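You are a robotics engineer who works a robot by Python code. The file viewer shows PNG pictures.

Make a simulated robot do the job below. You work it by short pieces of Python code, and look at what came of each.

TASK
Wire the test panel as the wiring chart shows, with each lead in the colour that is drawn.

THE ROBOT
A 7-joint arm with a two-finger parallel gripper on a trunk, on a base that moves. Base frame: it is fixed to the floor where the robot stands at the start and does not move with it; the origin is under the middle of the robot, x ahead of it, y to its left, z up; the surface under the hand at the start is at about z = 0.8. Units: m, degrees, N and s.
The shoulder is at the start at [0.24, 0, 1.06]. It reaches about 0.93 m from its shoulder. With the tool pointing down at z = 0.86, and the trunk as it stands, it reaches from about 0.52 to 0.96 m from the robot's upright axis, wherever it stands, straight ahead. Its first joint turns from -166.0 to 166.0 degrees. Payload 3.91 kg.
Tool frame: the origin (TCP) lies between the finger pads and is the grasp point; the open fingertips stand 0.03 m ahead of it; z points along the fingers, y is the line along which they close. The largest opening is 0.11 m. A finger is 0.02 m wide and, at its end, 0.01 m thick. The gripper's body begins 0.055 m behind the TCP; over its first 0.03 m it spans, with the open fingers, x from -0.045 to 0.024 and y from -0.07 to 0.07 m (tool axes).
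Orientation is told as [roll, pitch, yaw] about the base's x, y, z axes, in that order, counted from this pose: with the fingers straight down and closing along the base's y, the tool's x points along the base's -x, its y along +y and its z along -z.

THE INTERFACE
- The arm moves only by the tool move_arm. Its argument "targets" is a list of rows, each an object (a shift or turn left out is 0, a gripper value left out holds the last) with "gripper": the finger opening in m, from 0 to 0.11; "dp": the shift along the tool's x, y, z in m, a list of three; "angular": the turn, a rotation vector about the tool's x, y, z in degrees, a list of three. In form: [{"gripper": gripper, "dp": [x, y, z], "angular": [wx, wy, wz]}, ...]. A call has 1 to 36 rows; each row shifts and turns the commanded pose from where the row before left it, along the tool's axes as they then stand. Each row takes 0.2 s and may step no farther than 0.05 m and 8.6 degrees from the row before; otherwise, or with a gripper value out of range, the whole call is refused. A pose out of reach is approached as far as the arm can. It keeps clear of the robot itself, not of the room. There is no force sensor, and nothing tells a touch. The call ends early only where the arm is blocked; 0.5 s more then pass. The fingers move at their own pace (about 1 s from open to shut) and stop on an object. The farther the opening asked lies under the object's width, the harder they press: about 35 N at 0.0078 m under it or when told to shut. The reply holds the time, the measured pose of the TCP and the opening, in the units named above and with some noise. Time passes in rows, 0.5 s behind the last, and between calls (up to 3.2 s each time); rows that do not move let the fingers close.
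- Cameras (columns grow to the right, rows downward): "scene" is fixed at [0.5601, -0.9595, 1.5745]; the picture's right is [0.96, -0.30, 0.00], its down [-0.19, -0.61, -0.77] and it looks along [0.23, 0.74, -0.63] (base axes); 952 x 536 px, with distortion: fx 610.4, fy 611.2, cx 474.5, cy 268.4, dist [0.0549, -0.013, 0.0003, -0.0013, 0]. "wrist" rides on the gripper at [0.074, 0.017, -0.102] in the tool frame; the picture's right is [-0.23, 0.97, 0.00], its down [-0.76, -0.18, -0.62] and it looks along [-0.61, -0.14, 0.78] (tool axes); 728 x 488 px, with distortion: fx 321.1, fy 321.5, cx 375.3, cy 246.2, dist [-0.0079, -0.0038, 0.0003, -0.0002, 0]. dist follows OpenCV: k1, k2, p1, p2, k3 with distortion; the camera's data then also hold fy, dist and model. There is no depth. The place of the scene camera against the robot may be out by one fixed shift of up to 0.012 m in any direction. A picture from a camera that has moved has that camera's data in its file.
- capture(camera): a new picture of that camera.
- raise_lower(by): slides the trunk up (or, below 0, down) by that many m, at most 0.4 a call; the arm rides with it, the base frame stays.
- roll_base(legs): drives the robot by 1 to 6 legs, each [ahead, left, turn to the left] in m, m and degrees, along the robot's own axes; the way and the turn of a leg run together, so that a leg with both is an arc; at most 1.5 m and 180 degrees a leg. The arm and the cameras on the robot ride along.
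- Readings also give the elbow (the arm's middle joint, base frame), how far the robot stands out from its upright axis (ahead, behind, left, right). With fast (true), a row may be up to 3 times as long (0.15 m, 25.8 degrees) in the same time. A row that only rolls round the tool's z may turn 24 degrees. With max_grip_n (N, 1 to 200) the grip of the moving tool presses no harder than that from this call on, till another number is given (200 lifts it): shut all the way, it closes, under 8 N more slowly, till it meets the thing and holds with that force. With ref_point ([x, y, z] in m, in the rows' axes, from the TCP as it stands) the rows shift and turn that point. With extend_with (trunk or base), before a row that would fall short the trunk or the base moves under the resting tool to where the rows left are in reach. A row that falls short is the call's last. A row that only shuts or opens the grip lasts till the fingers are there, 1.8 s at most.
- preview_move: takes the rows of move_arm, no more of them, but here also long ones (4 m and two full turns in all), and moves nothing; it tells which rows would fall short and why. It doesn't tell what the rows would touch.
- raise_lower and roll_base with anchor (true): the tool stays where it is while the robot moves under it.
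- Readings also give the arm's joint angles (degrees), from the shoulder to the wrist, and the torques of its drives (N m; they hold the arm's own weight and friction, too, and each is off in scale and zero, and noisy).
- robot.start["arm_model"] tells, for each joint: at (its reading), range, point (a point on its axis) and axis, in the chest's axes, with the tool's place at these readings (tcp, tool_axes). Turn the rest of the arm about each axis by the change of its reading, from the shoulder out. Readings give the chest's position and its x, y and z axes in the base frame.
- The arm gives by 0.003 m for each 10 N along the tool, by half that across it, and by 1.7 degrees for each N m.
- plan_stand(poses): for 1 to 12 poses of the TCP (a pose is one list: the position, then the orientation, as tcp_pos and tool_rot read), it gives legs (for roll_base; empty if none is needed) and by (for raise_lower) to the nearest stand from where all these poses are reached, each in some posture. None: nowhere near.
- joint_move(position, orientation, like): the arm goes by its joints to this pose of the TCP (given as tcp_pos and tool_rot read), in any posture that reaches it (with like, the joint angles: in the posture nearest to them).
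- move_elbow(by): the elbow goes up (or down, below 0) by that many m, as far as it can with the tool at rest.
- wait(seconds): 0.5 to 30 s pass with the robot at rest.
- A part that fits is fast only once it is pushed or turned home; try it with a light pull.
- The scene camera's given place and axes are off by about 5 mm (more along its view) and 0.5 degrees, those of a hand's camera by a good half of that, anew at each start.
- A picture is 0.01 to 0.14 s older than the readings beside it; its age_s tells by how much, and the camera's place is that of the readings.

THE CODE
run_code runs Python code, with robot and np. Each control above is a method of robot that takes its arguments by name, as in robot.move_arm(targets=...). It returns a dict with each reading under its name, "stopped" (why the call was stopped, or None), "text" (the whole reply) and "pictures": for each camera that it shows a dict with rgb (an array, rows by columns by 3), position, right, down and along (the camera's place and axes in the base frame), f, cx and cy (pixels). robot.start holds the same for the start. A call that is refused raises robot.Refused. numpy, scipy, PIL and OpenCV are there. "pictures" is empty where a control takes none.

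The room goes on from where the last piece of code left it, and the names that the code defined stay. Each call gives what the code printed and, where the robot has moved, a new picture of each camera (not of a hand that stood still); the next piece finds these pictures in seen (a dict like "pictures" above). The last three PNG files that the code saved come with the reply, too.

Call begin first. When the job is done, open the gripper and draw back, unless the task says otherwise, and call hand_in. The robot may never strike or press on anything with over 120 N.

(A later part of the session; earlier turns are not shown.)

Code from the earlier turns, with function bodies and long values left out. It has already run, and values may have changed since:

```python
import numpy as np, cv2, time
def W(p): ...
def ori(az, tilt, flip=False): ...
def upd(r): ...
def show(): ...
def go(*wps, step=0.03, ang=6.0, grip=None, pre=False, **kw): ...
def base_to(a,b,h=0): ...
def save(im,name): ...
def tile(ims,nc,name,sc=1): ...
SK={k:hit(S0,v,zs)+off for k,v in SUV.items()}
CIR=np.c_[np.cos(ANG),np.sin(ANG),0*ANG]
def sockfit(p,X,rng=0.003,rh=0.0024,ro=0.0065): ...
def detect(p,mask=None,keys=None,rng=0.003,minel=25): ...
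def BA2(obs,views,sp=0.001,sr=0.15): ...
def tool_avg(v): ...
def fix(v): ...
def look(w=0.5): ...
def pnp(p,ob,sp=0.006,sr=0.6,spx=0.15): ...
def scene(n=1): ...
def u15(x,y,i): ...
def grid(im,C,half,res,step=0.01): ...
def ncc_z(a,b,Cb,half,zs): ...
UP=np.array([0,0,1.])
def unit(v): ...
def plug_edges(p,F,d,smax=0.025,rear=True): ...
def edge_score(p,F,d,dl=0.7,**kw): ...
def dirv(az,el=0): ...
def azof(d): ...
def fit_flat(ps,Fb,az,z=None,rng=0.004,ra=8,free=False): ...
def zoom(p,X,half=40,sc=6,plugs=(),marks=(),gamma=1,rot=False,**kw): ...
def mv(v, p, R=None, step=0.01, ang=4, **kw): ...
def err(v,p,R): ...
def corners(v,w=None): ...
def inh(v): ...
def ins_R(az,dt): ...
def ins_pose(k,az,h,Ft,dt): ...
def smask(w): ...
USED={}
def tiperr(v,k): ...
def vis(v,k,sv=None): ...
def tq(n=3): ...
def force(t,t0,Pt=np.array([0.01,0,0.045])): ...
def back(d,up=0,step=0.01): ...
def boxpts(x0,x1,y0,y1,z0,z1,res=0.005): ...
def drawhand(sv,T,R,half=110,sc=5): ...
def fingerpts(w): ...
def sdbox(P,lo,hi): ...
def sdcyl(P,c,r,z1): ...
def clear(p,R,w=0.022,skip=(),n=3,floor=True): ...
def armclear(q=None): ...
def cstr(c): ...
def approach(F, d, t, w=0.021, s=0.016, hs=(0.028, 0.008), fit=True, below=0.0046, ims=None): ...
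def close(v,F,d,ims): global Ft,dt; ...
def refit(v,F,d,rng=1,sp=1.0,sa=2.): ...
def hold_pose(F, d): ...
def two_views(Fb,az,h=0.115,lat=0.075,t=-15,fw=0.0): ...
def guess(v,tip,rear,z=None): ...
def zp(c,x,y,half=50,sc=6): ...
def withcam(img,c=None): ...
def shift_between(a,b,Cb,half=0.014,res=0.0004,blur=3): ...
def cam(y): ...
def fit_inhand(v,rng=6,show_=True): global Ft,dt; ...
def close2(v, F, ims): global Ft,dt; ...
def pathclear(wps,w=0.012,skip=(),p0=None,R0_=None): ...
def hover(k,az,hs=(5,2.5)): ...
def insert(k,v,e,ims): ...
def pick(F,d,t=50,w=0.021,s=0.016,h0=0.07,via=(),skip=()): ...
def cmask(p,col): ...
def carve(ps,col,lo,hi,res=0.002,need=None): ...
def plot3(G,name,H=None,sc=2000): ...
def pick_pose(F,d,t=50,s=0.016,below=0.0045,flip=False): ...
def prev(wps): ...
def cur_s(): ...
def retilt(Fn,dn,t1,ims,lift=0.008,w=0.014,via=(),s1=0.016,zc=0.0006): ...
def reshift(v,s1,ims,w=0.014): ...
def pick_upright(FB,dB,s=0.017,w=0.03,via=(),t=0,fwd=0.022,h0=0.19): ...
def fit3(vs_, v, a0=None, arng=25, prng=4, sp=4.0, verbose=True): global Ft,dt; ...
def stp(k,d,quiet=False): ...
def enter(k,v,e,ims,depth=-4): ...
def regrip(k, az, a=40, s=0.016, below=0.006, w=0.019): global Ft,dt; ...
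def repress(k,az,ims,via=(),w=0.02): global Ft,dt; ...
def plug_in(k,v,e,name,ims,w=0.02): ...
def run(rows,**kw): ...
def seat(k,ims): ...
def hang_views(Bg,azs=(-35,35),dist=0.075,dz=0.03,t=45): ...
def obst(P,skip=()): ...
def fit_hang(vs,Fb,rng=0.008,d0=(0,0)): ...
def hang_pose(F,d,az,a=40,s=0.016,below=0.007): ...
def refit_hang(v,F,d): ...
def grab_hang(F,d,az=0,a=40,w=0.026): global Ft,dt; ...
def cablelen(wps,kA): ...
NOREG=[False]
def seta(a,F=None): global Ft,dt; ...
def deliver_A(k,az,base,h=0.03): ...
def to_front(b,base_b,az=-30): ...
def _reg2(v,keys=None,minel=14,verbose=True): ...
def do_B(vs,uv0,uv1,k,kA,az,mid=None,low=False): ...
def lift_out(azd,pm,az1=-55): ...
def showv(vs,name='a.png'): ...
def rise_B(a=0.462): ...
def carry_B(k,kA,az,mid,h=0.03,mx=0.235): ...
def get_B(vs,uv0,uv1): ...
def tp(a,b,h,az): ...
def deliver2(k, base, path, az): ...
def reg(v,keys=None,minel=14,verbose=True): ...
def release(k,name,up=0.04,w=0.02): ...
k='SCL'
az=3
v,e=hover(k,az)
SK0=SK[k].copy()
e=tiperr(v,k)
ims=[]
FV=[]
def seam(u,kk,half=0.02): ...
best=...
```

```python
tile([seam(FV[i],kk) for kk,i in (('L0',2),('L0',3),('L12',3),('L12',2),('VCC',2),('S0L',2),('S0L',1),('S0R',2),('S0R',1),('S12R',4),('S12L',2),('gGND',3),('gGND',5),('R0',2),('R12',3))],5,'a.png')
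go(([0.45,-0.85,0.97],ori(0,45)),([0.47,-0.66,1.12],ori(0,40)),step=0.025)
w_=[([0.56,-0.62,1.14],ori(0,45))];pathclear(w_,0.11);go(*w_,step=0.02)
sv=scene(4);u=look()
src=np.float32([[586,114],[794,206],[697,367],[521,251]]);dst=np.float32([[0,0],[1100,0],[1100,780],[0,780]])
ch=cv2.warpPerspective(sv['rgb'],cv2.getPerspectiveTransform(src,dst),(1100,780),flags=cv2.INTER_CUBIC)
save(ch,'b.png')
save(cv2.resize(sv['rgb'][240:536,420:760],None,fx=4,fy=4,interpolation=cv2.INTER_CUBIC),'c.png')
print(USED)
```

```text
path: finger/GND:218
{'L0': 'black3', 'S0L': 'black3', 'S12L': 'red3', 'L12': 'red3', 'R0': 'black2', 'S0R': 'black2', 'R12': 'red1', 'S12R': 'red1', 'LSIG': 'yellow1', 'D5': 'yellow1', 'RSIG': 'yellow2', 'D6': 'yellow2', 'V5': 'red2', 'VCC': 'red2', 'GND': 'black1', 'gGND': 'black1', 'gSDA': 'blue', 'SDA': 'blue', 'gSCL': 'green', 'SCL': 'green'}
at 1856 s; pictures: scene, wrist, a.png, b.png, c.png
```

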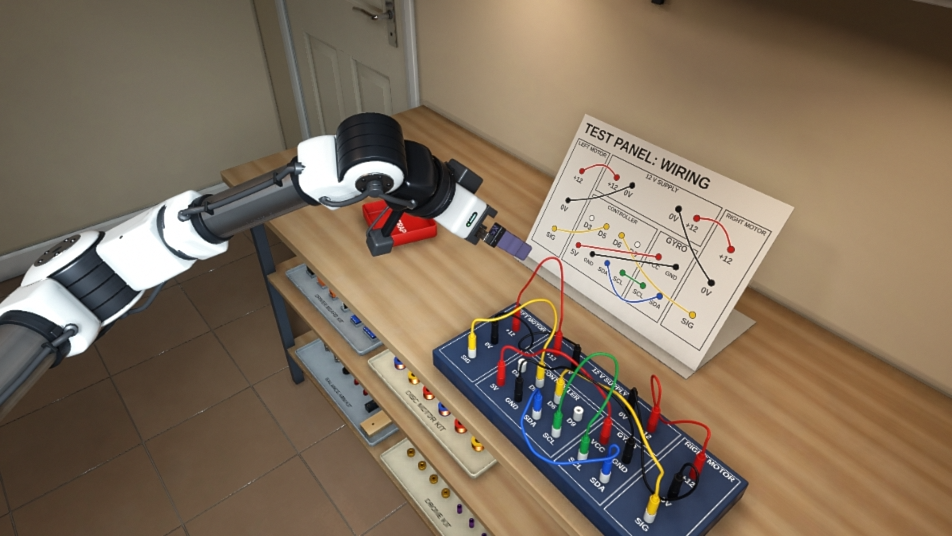

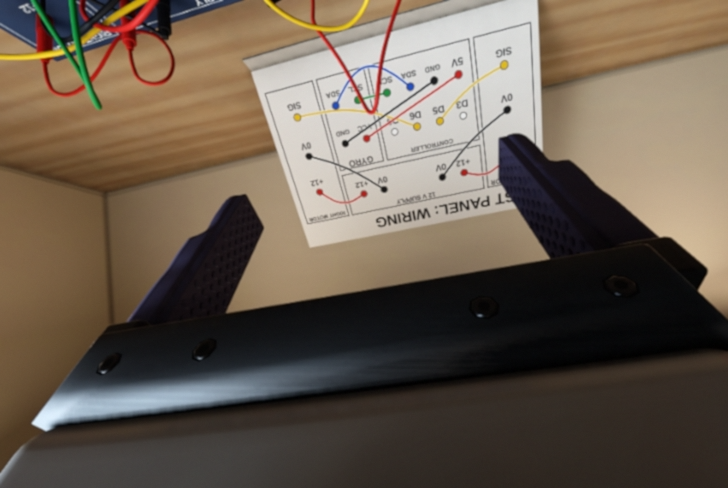

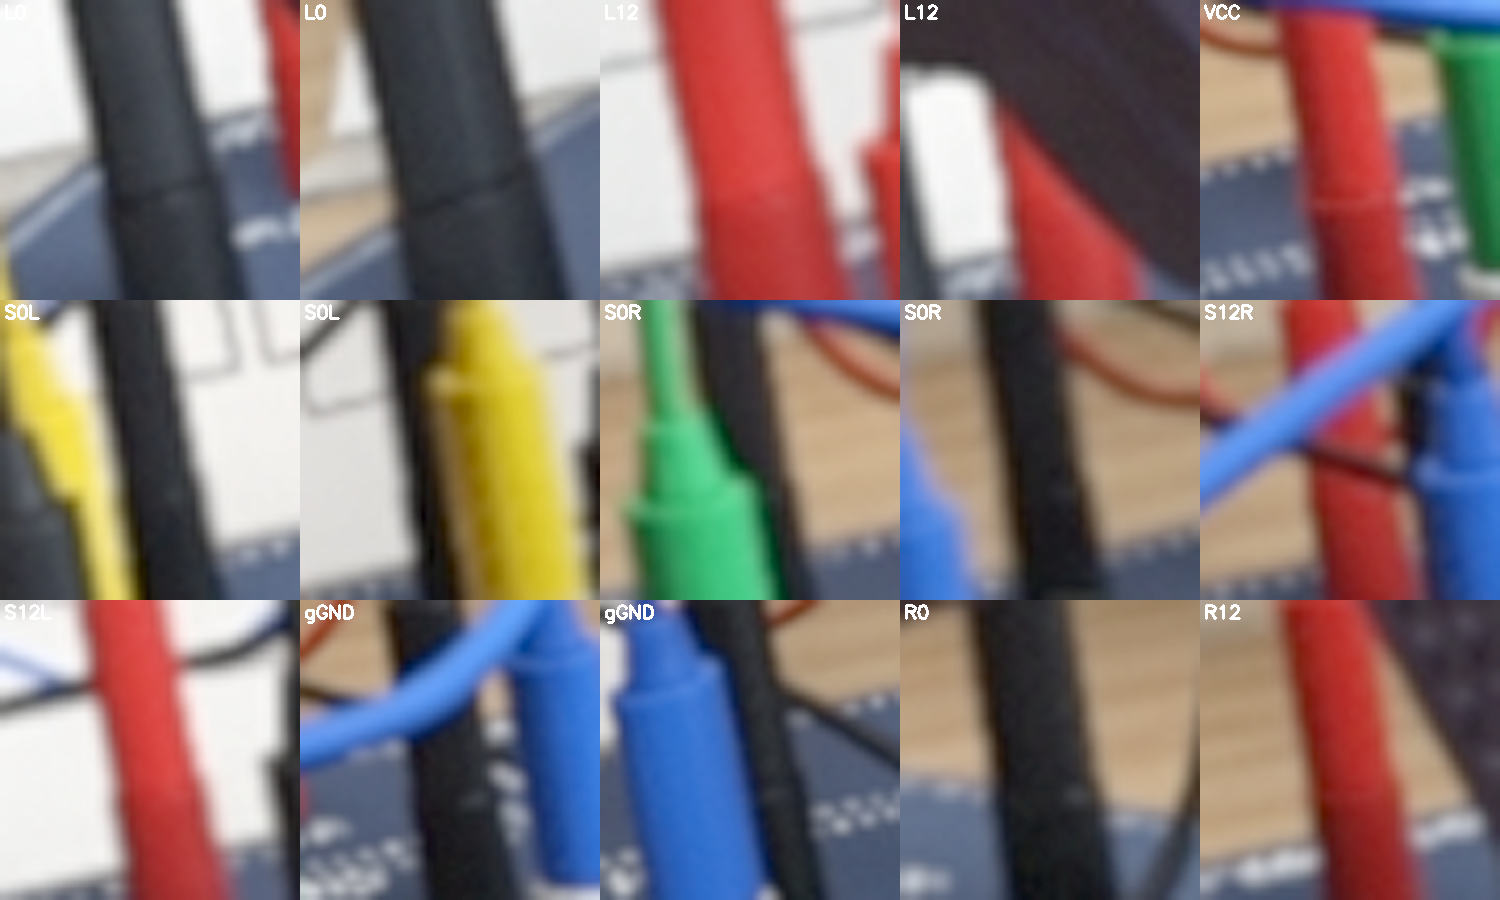

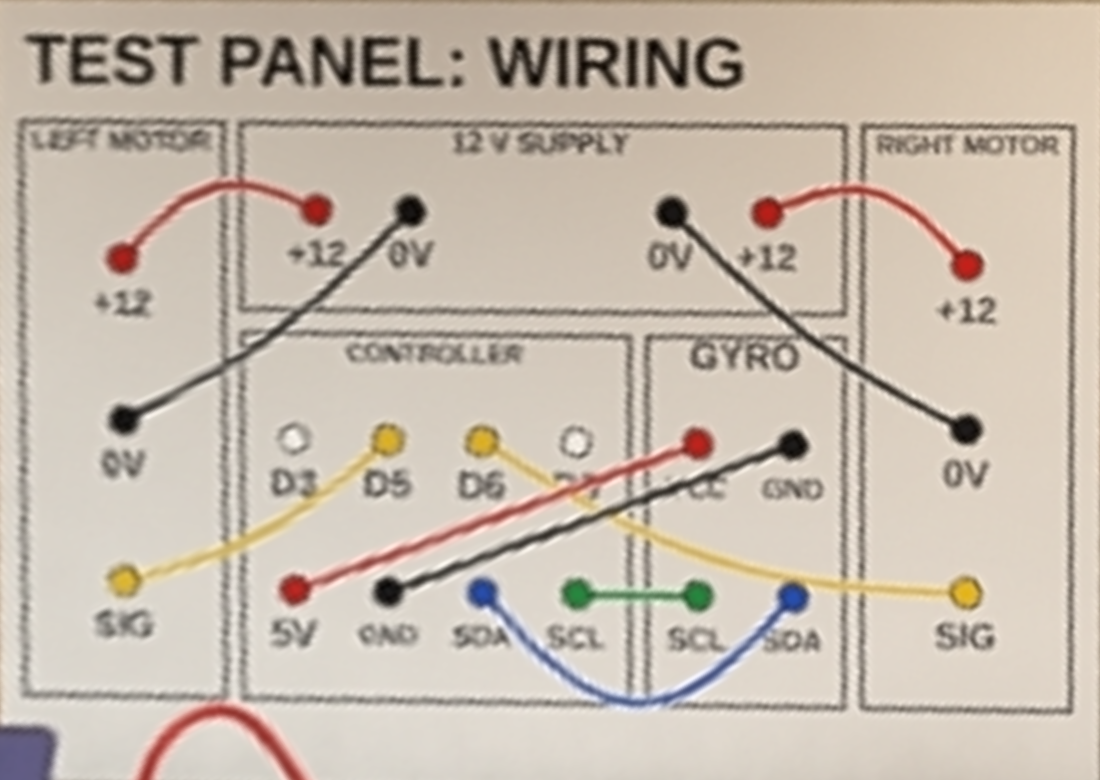

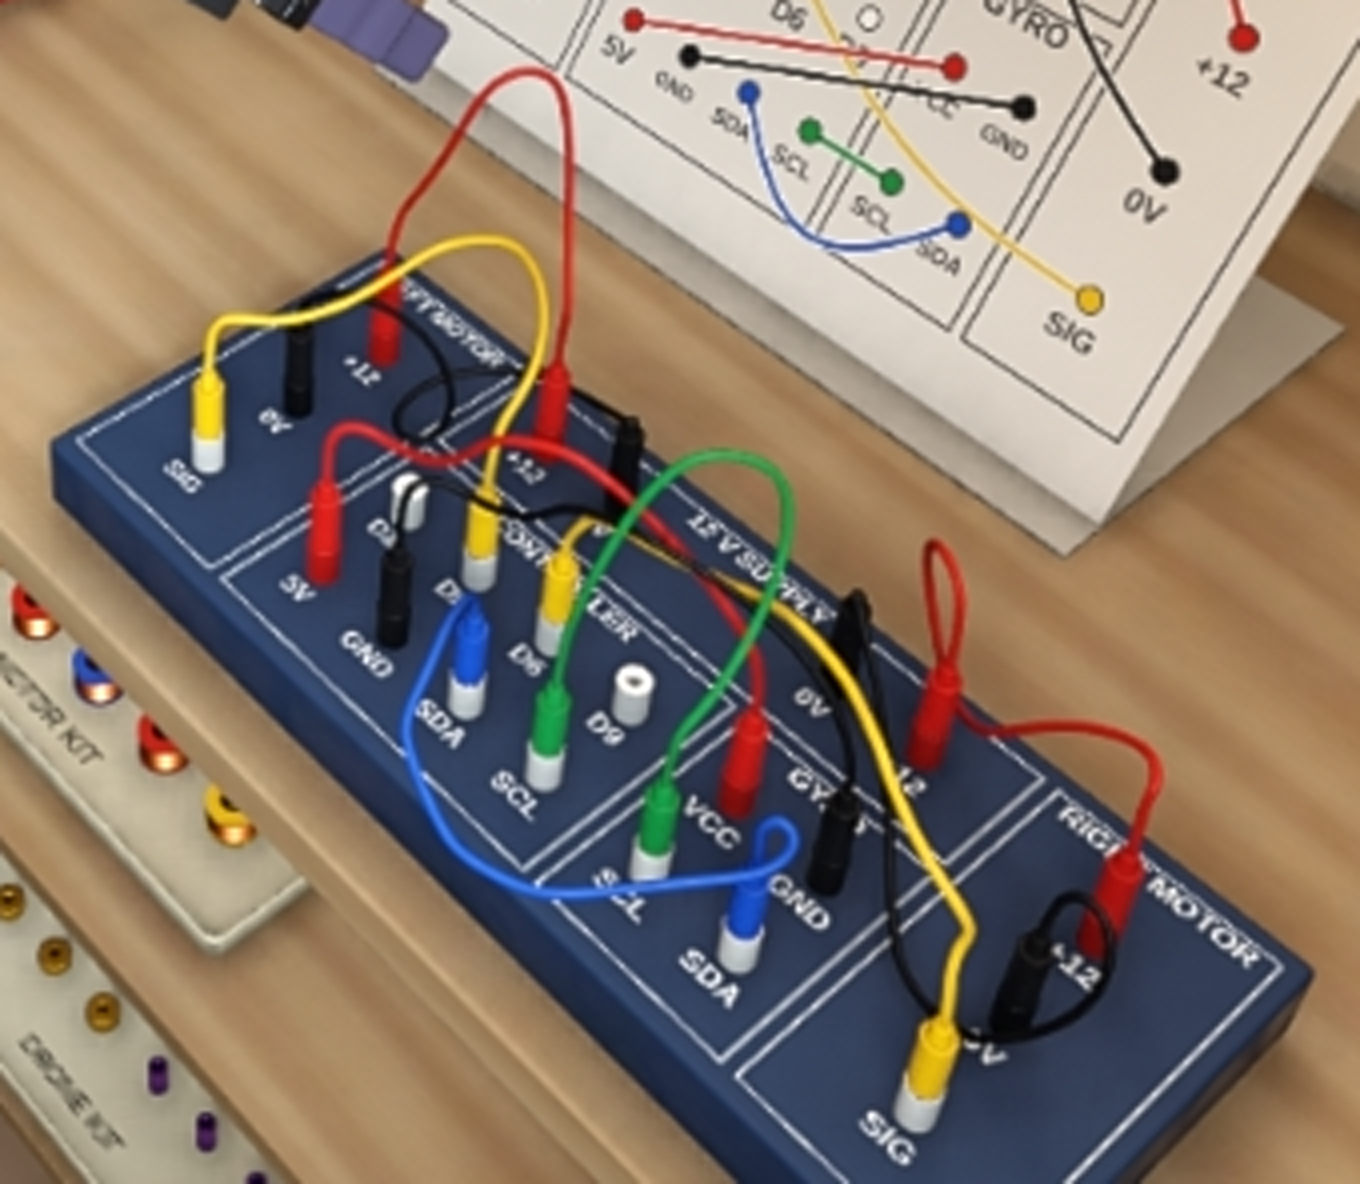

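```python
go(([0.45,-0.62,1.12],ori(-30,40)),step=0.025,ang=6)
base_to(-0.2,-0.52)
LV=[]
for w_ in ([([0.56,-0.45,1.05],ori(-65,48)),([0.60,-0.495,0.90],ori(-65,52))],[([0.635,-0.485,0.895],ori(-90,55))]):
    t=prev(w_)
    if pathclear(w_,0.11)<15 or 'short' in t: print(t);break
    go(*w_,step=0.02);LV.append(look())
show();print(armclear())
tile([zoom(u,SK[kk]+0.012*UP,50,5,[(SK[kk],-UP)],rot=True,gamma=0.6) for u in LV for kk in ('LSIG','L0','L12')],3,'a.png')
```

```text
path: finger/LSIG:168 finger/LSIG:29
path: finger/panel:32
t 1865.3 tcp(b) [ 0.6341 -0.4857  0.895 ] z [-0.002 -0.819 -0.574] x [-0.     0.574 -0.819] w 0.1095 q [-49.0, 60.2, 64.6, 66.2, -106.8, -88.6, 79.2] base [-0.198 -0.519] -0.1 chest z 1.1502
[(137, 'table'), (151, 'tray')]
at 1865 s; pictures: scene, wrist, a.png
```

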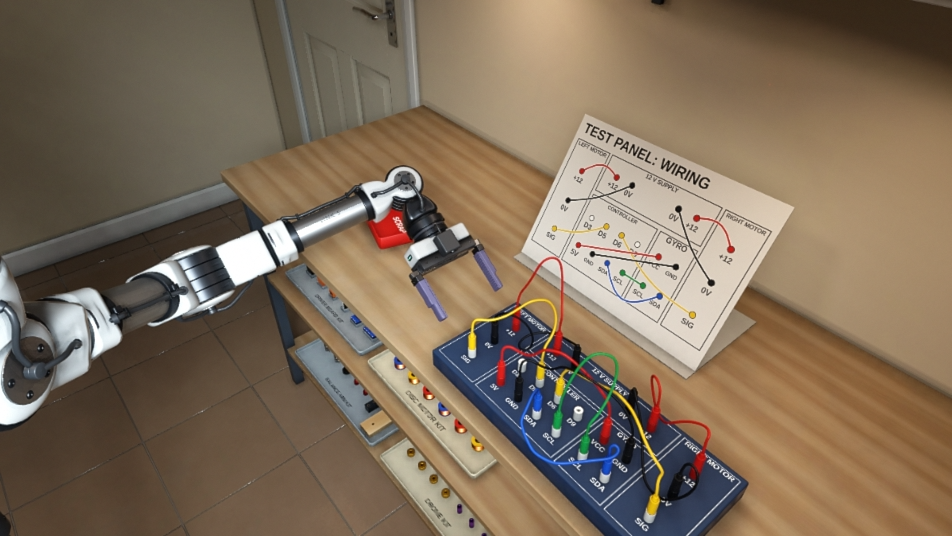

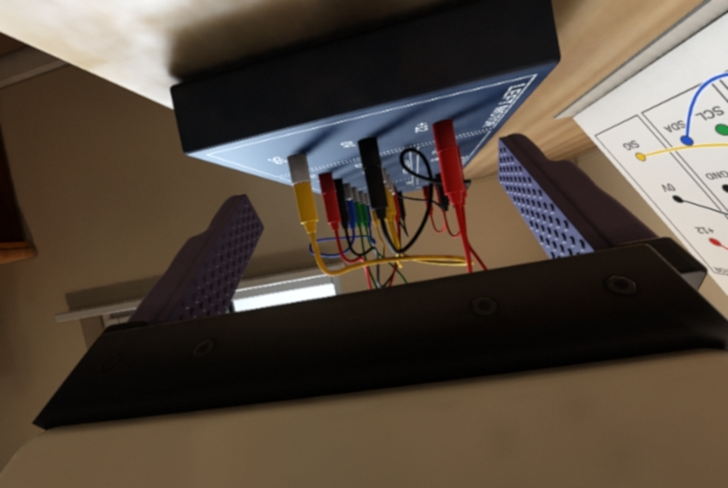

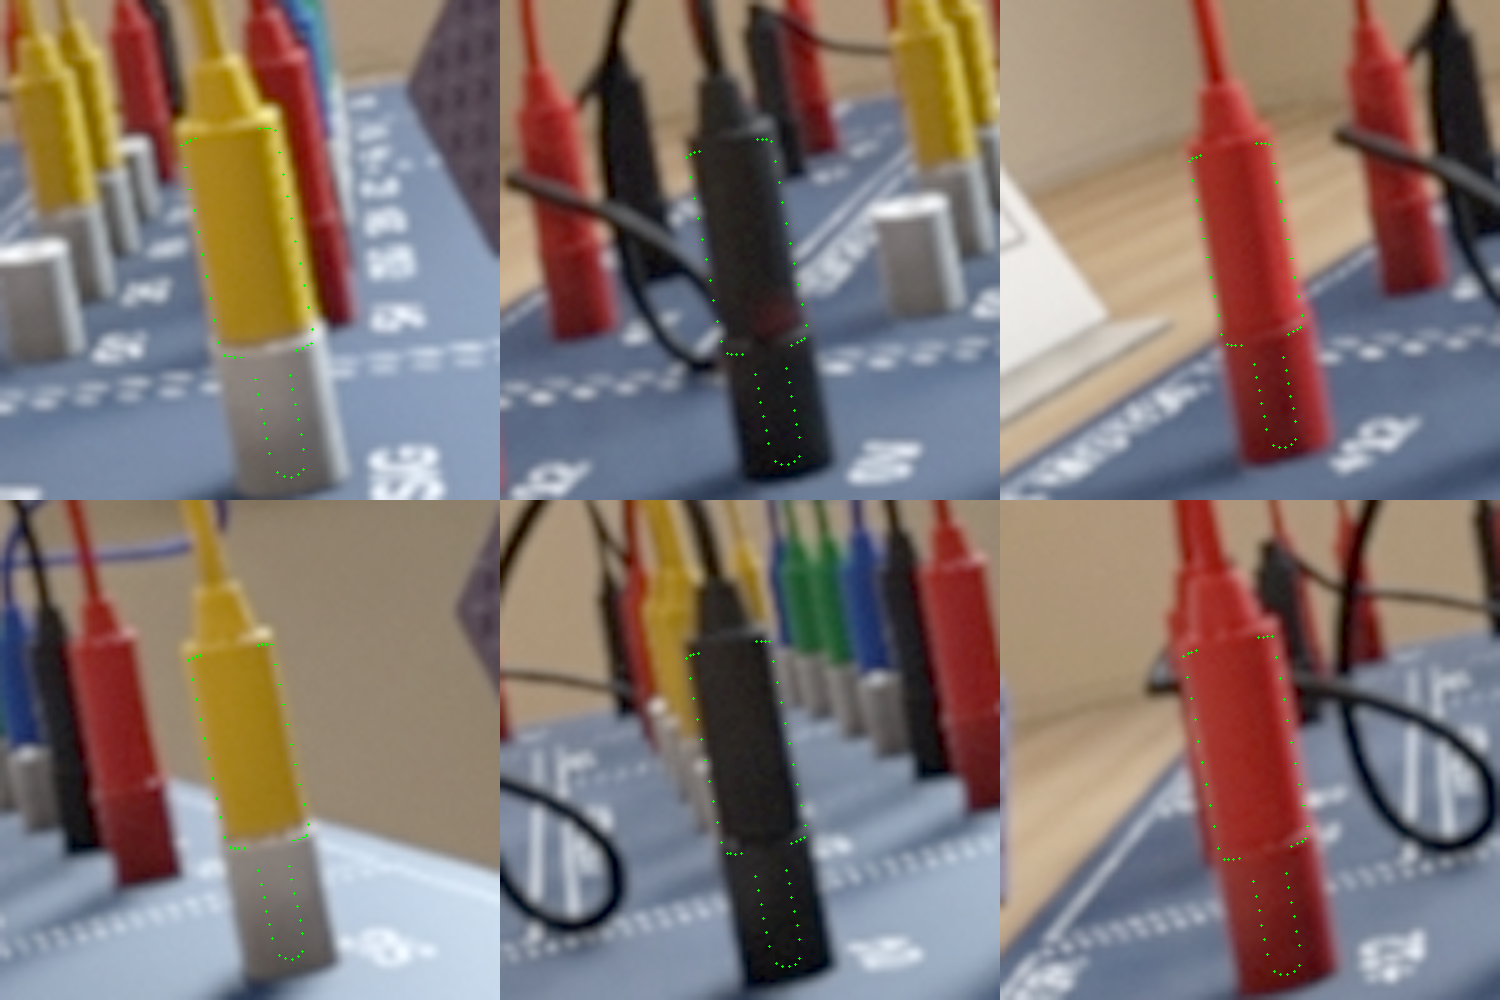

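```python
w_=[([0.62,-0.44,0.93],ori(-85,52)),([0.55,-0.42,1.06],ori(-60,40)),([0.42,-0.45,1.12],ori(-20,25))]
print(prev(w_));pathclear(w_,0.11);go(*w_,grip=0.11,step=0.02)
upd(robot.roll_base(legs=[[-0.15,0,0]]));upd(robot.wait(seconds=5));show()
sv=scene(2);s0=robot.start['pictures']['scene']['rgb']
tile([s0,sv['rgb']],2,'a.png')
```

```text
every row is in reach
path: finger/panel:53 finger/panel:100 finger/LSIG:200
t 1876.3 tcp(b) [ 0.2675 -0.45    1.1209] z [ 0.397 -0.146 -0.906] x [-0.852  0.31  -0.423] w 0.1095 q [-79.1, 85.7, 58.2, 132.7, -95.0, -95.2, -32.8] base [-0.354 -0.52 ] 0.0 chest z 1.1476
at 1876 s; pictures: scene, wrist, a.png
```

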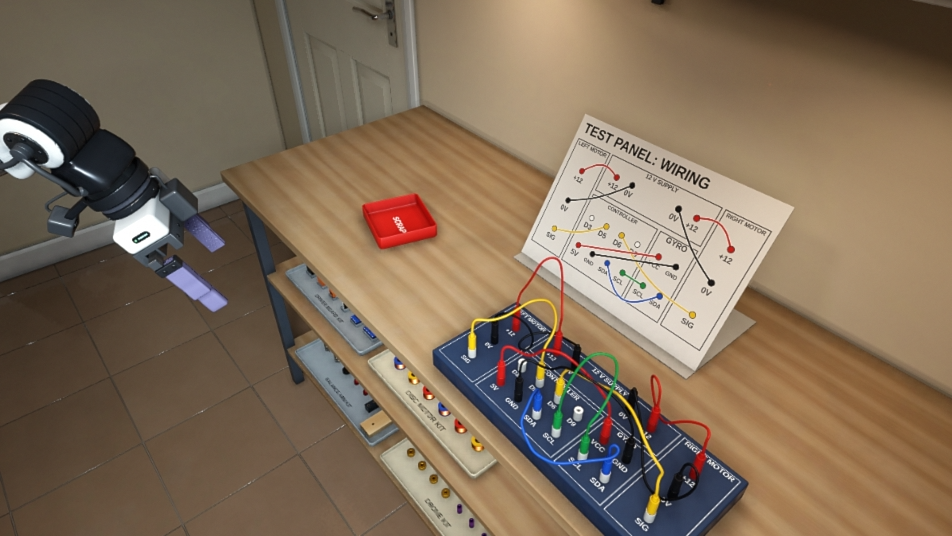

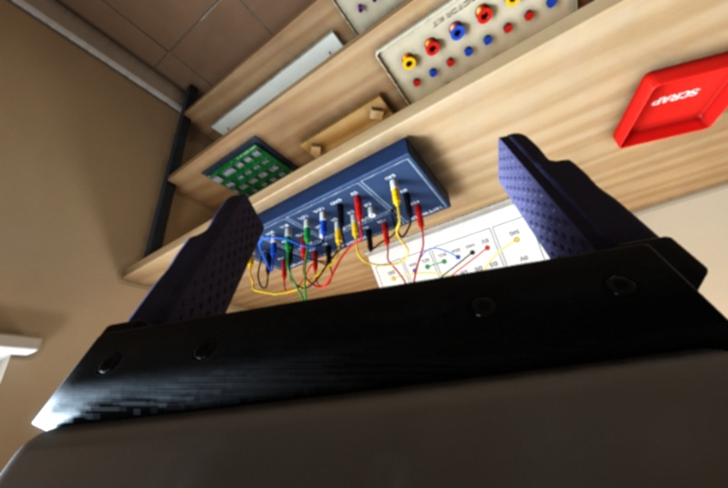

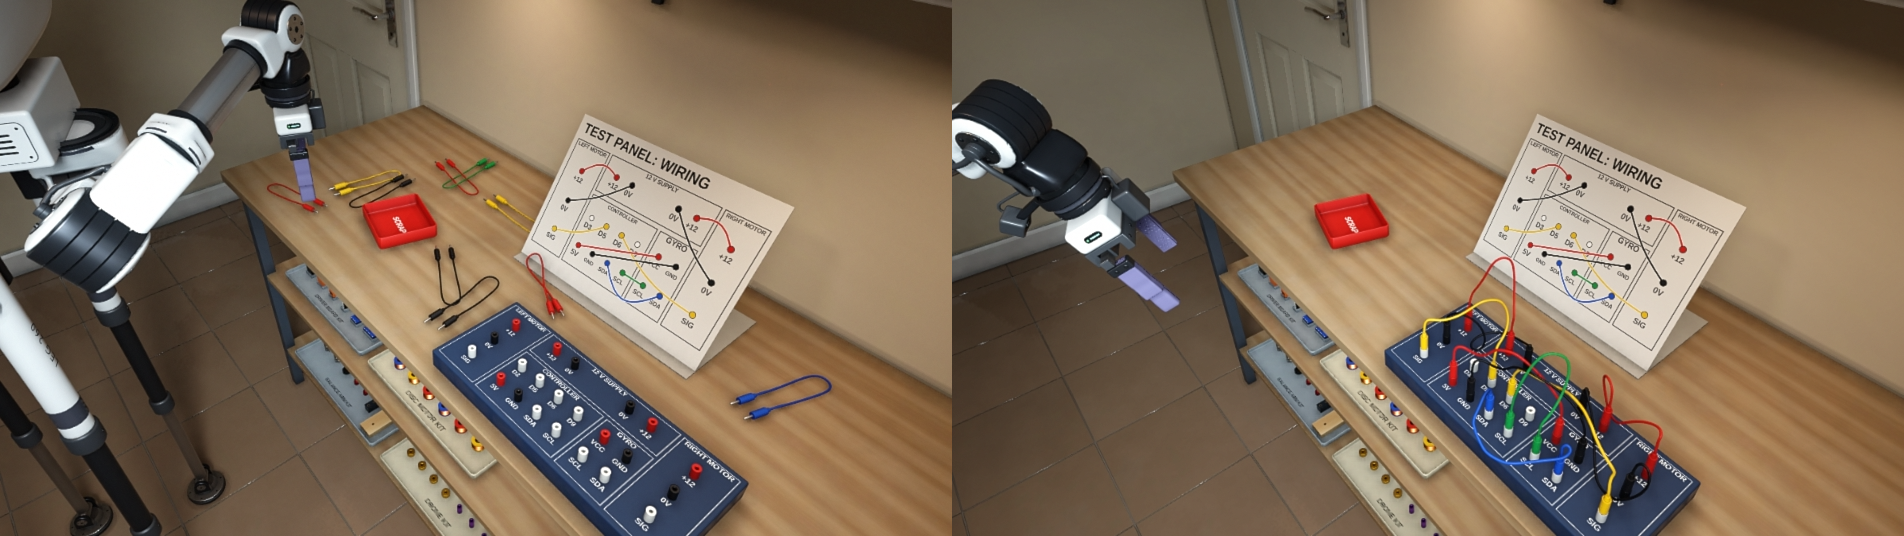

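Request:
hand_in()

```text
Handed in.
```

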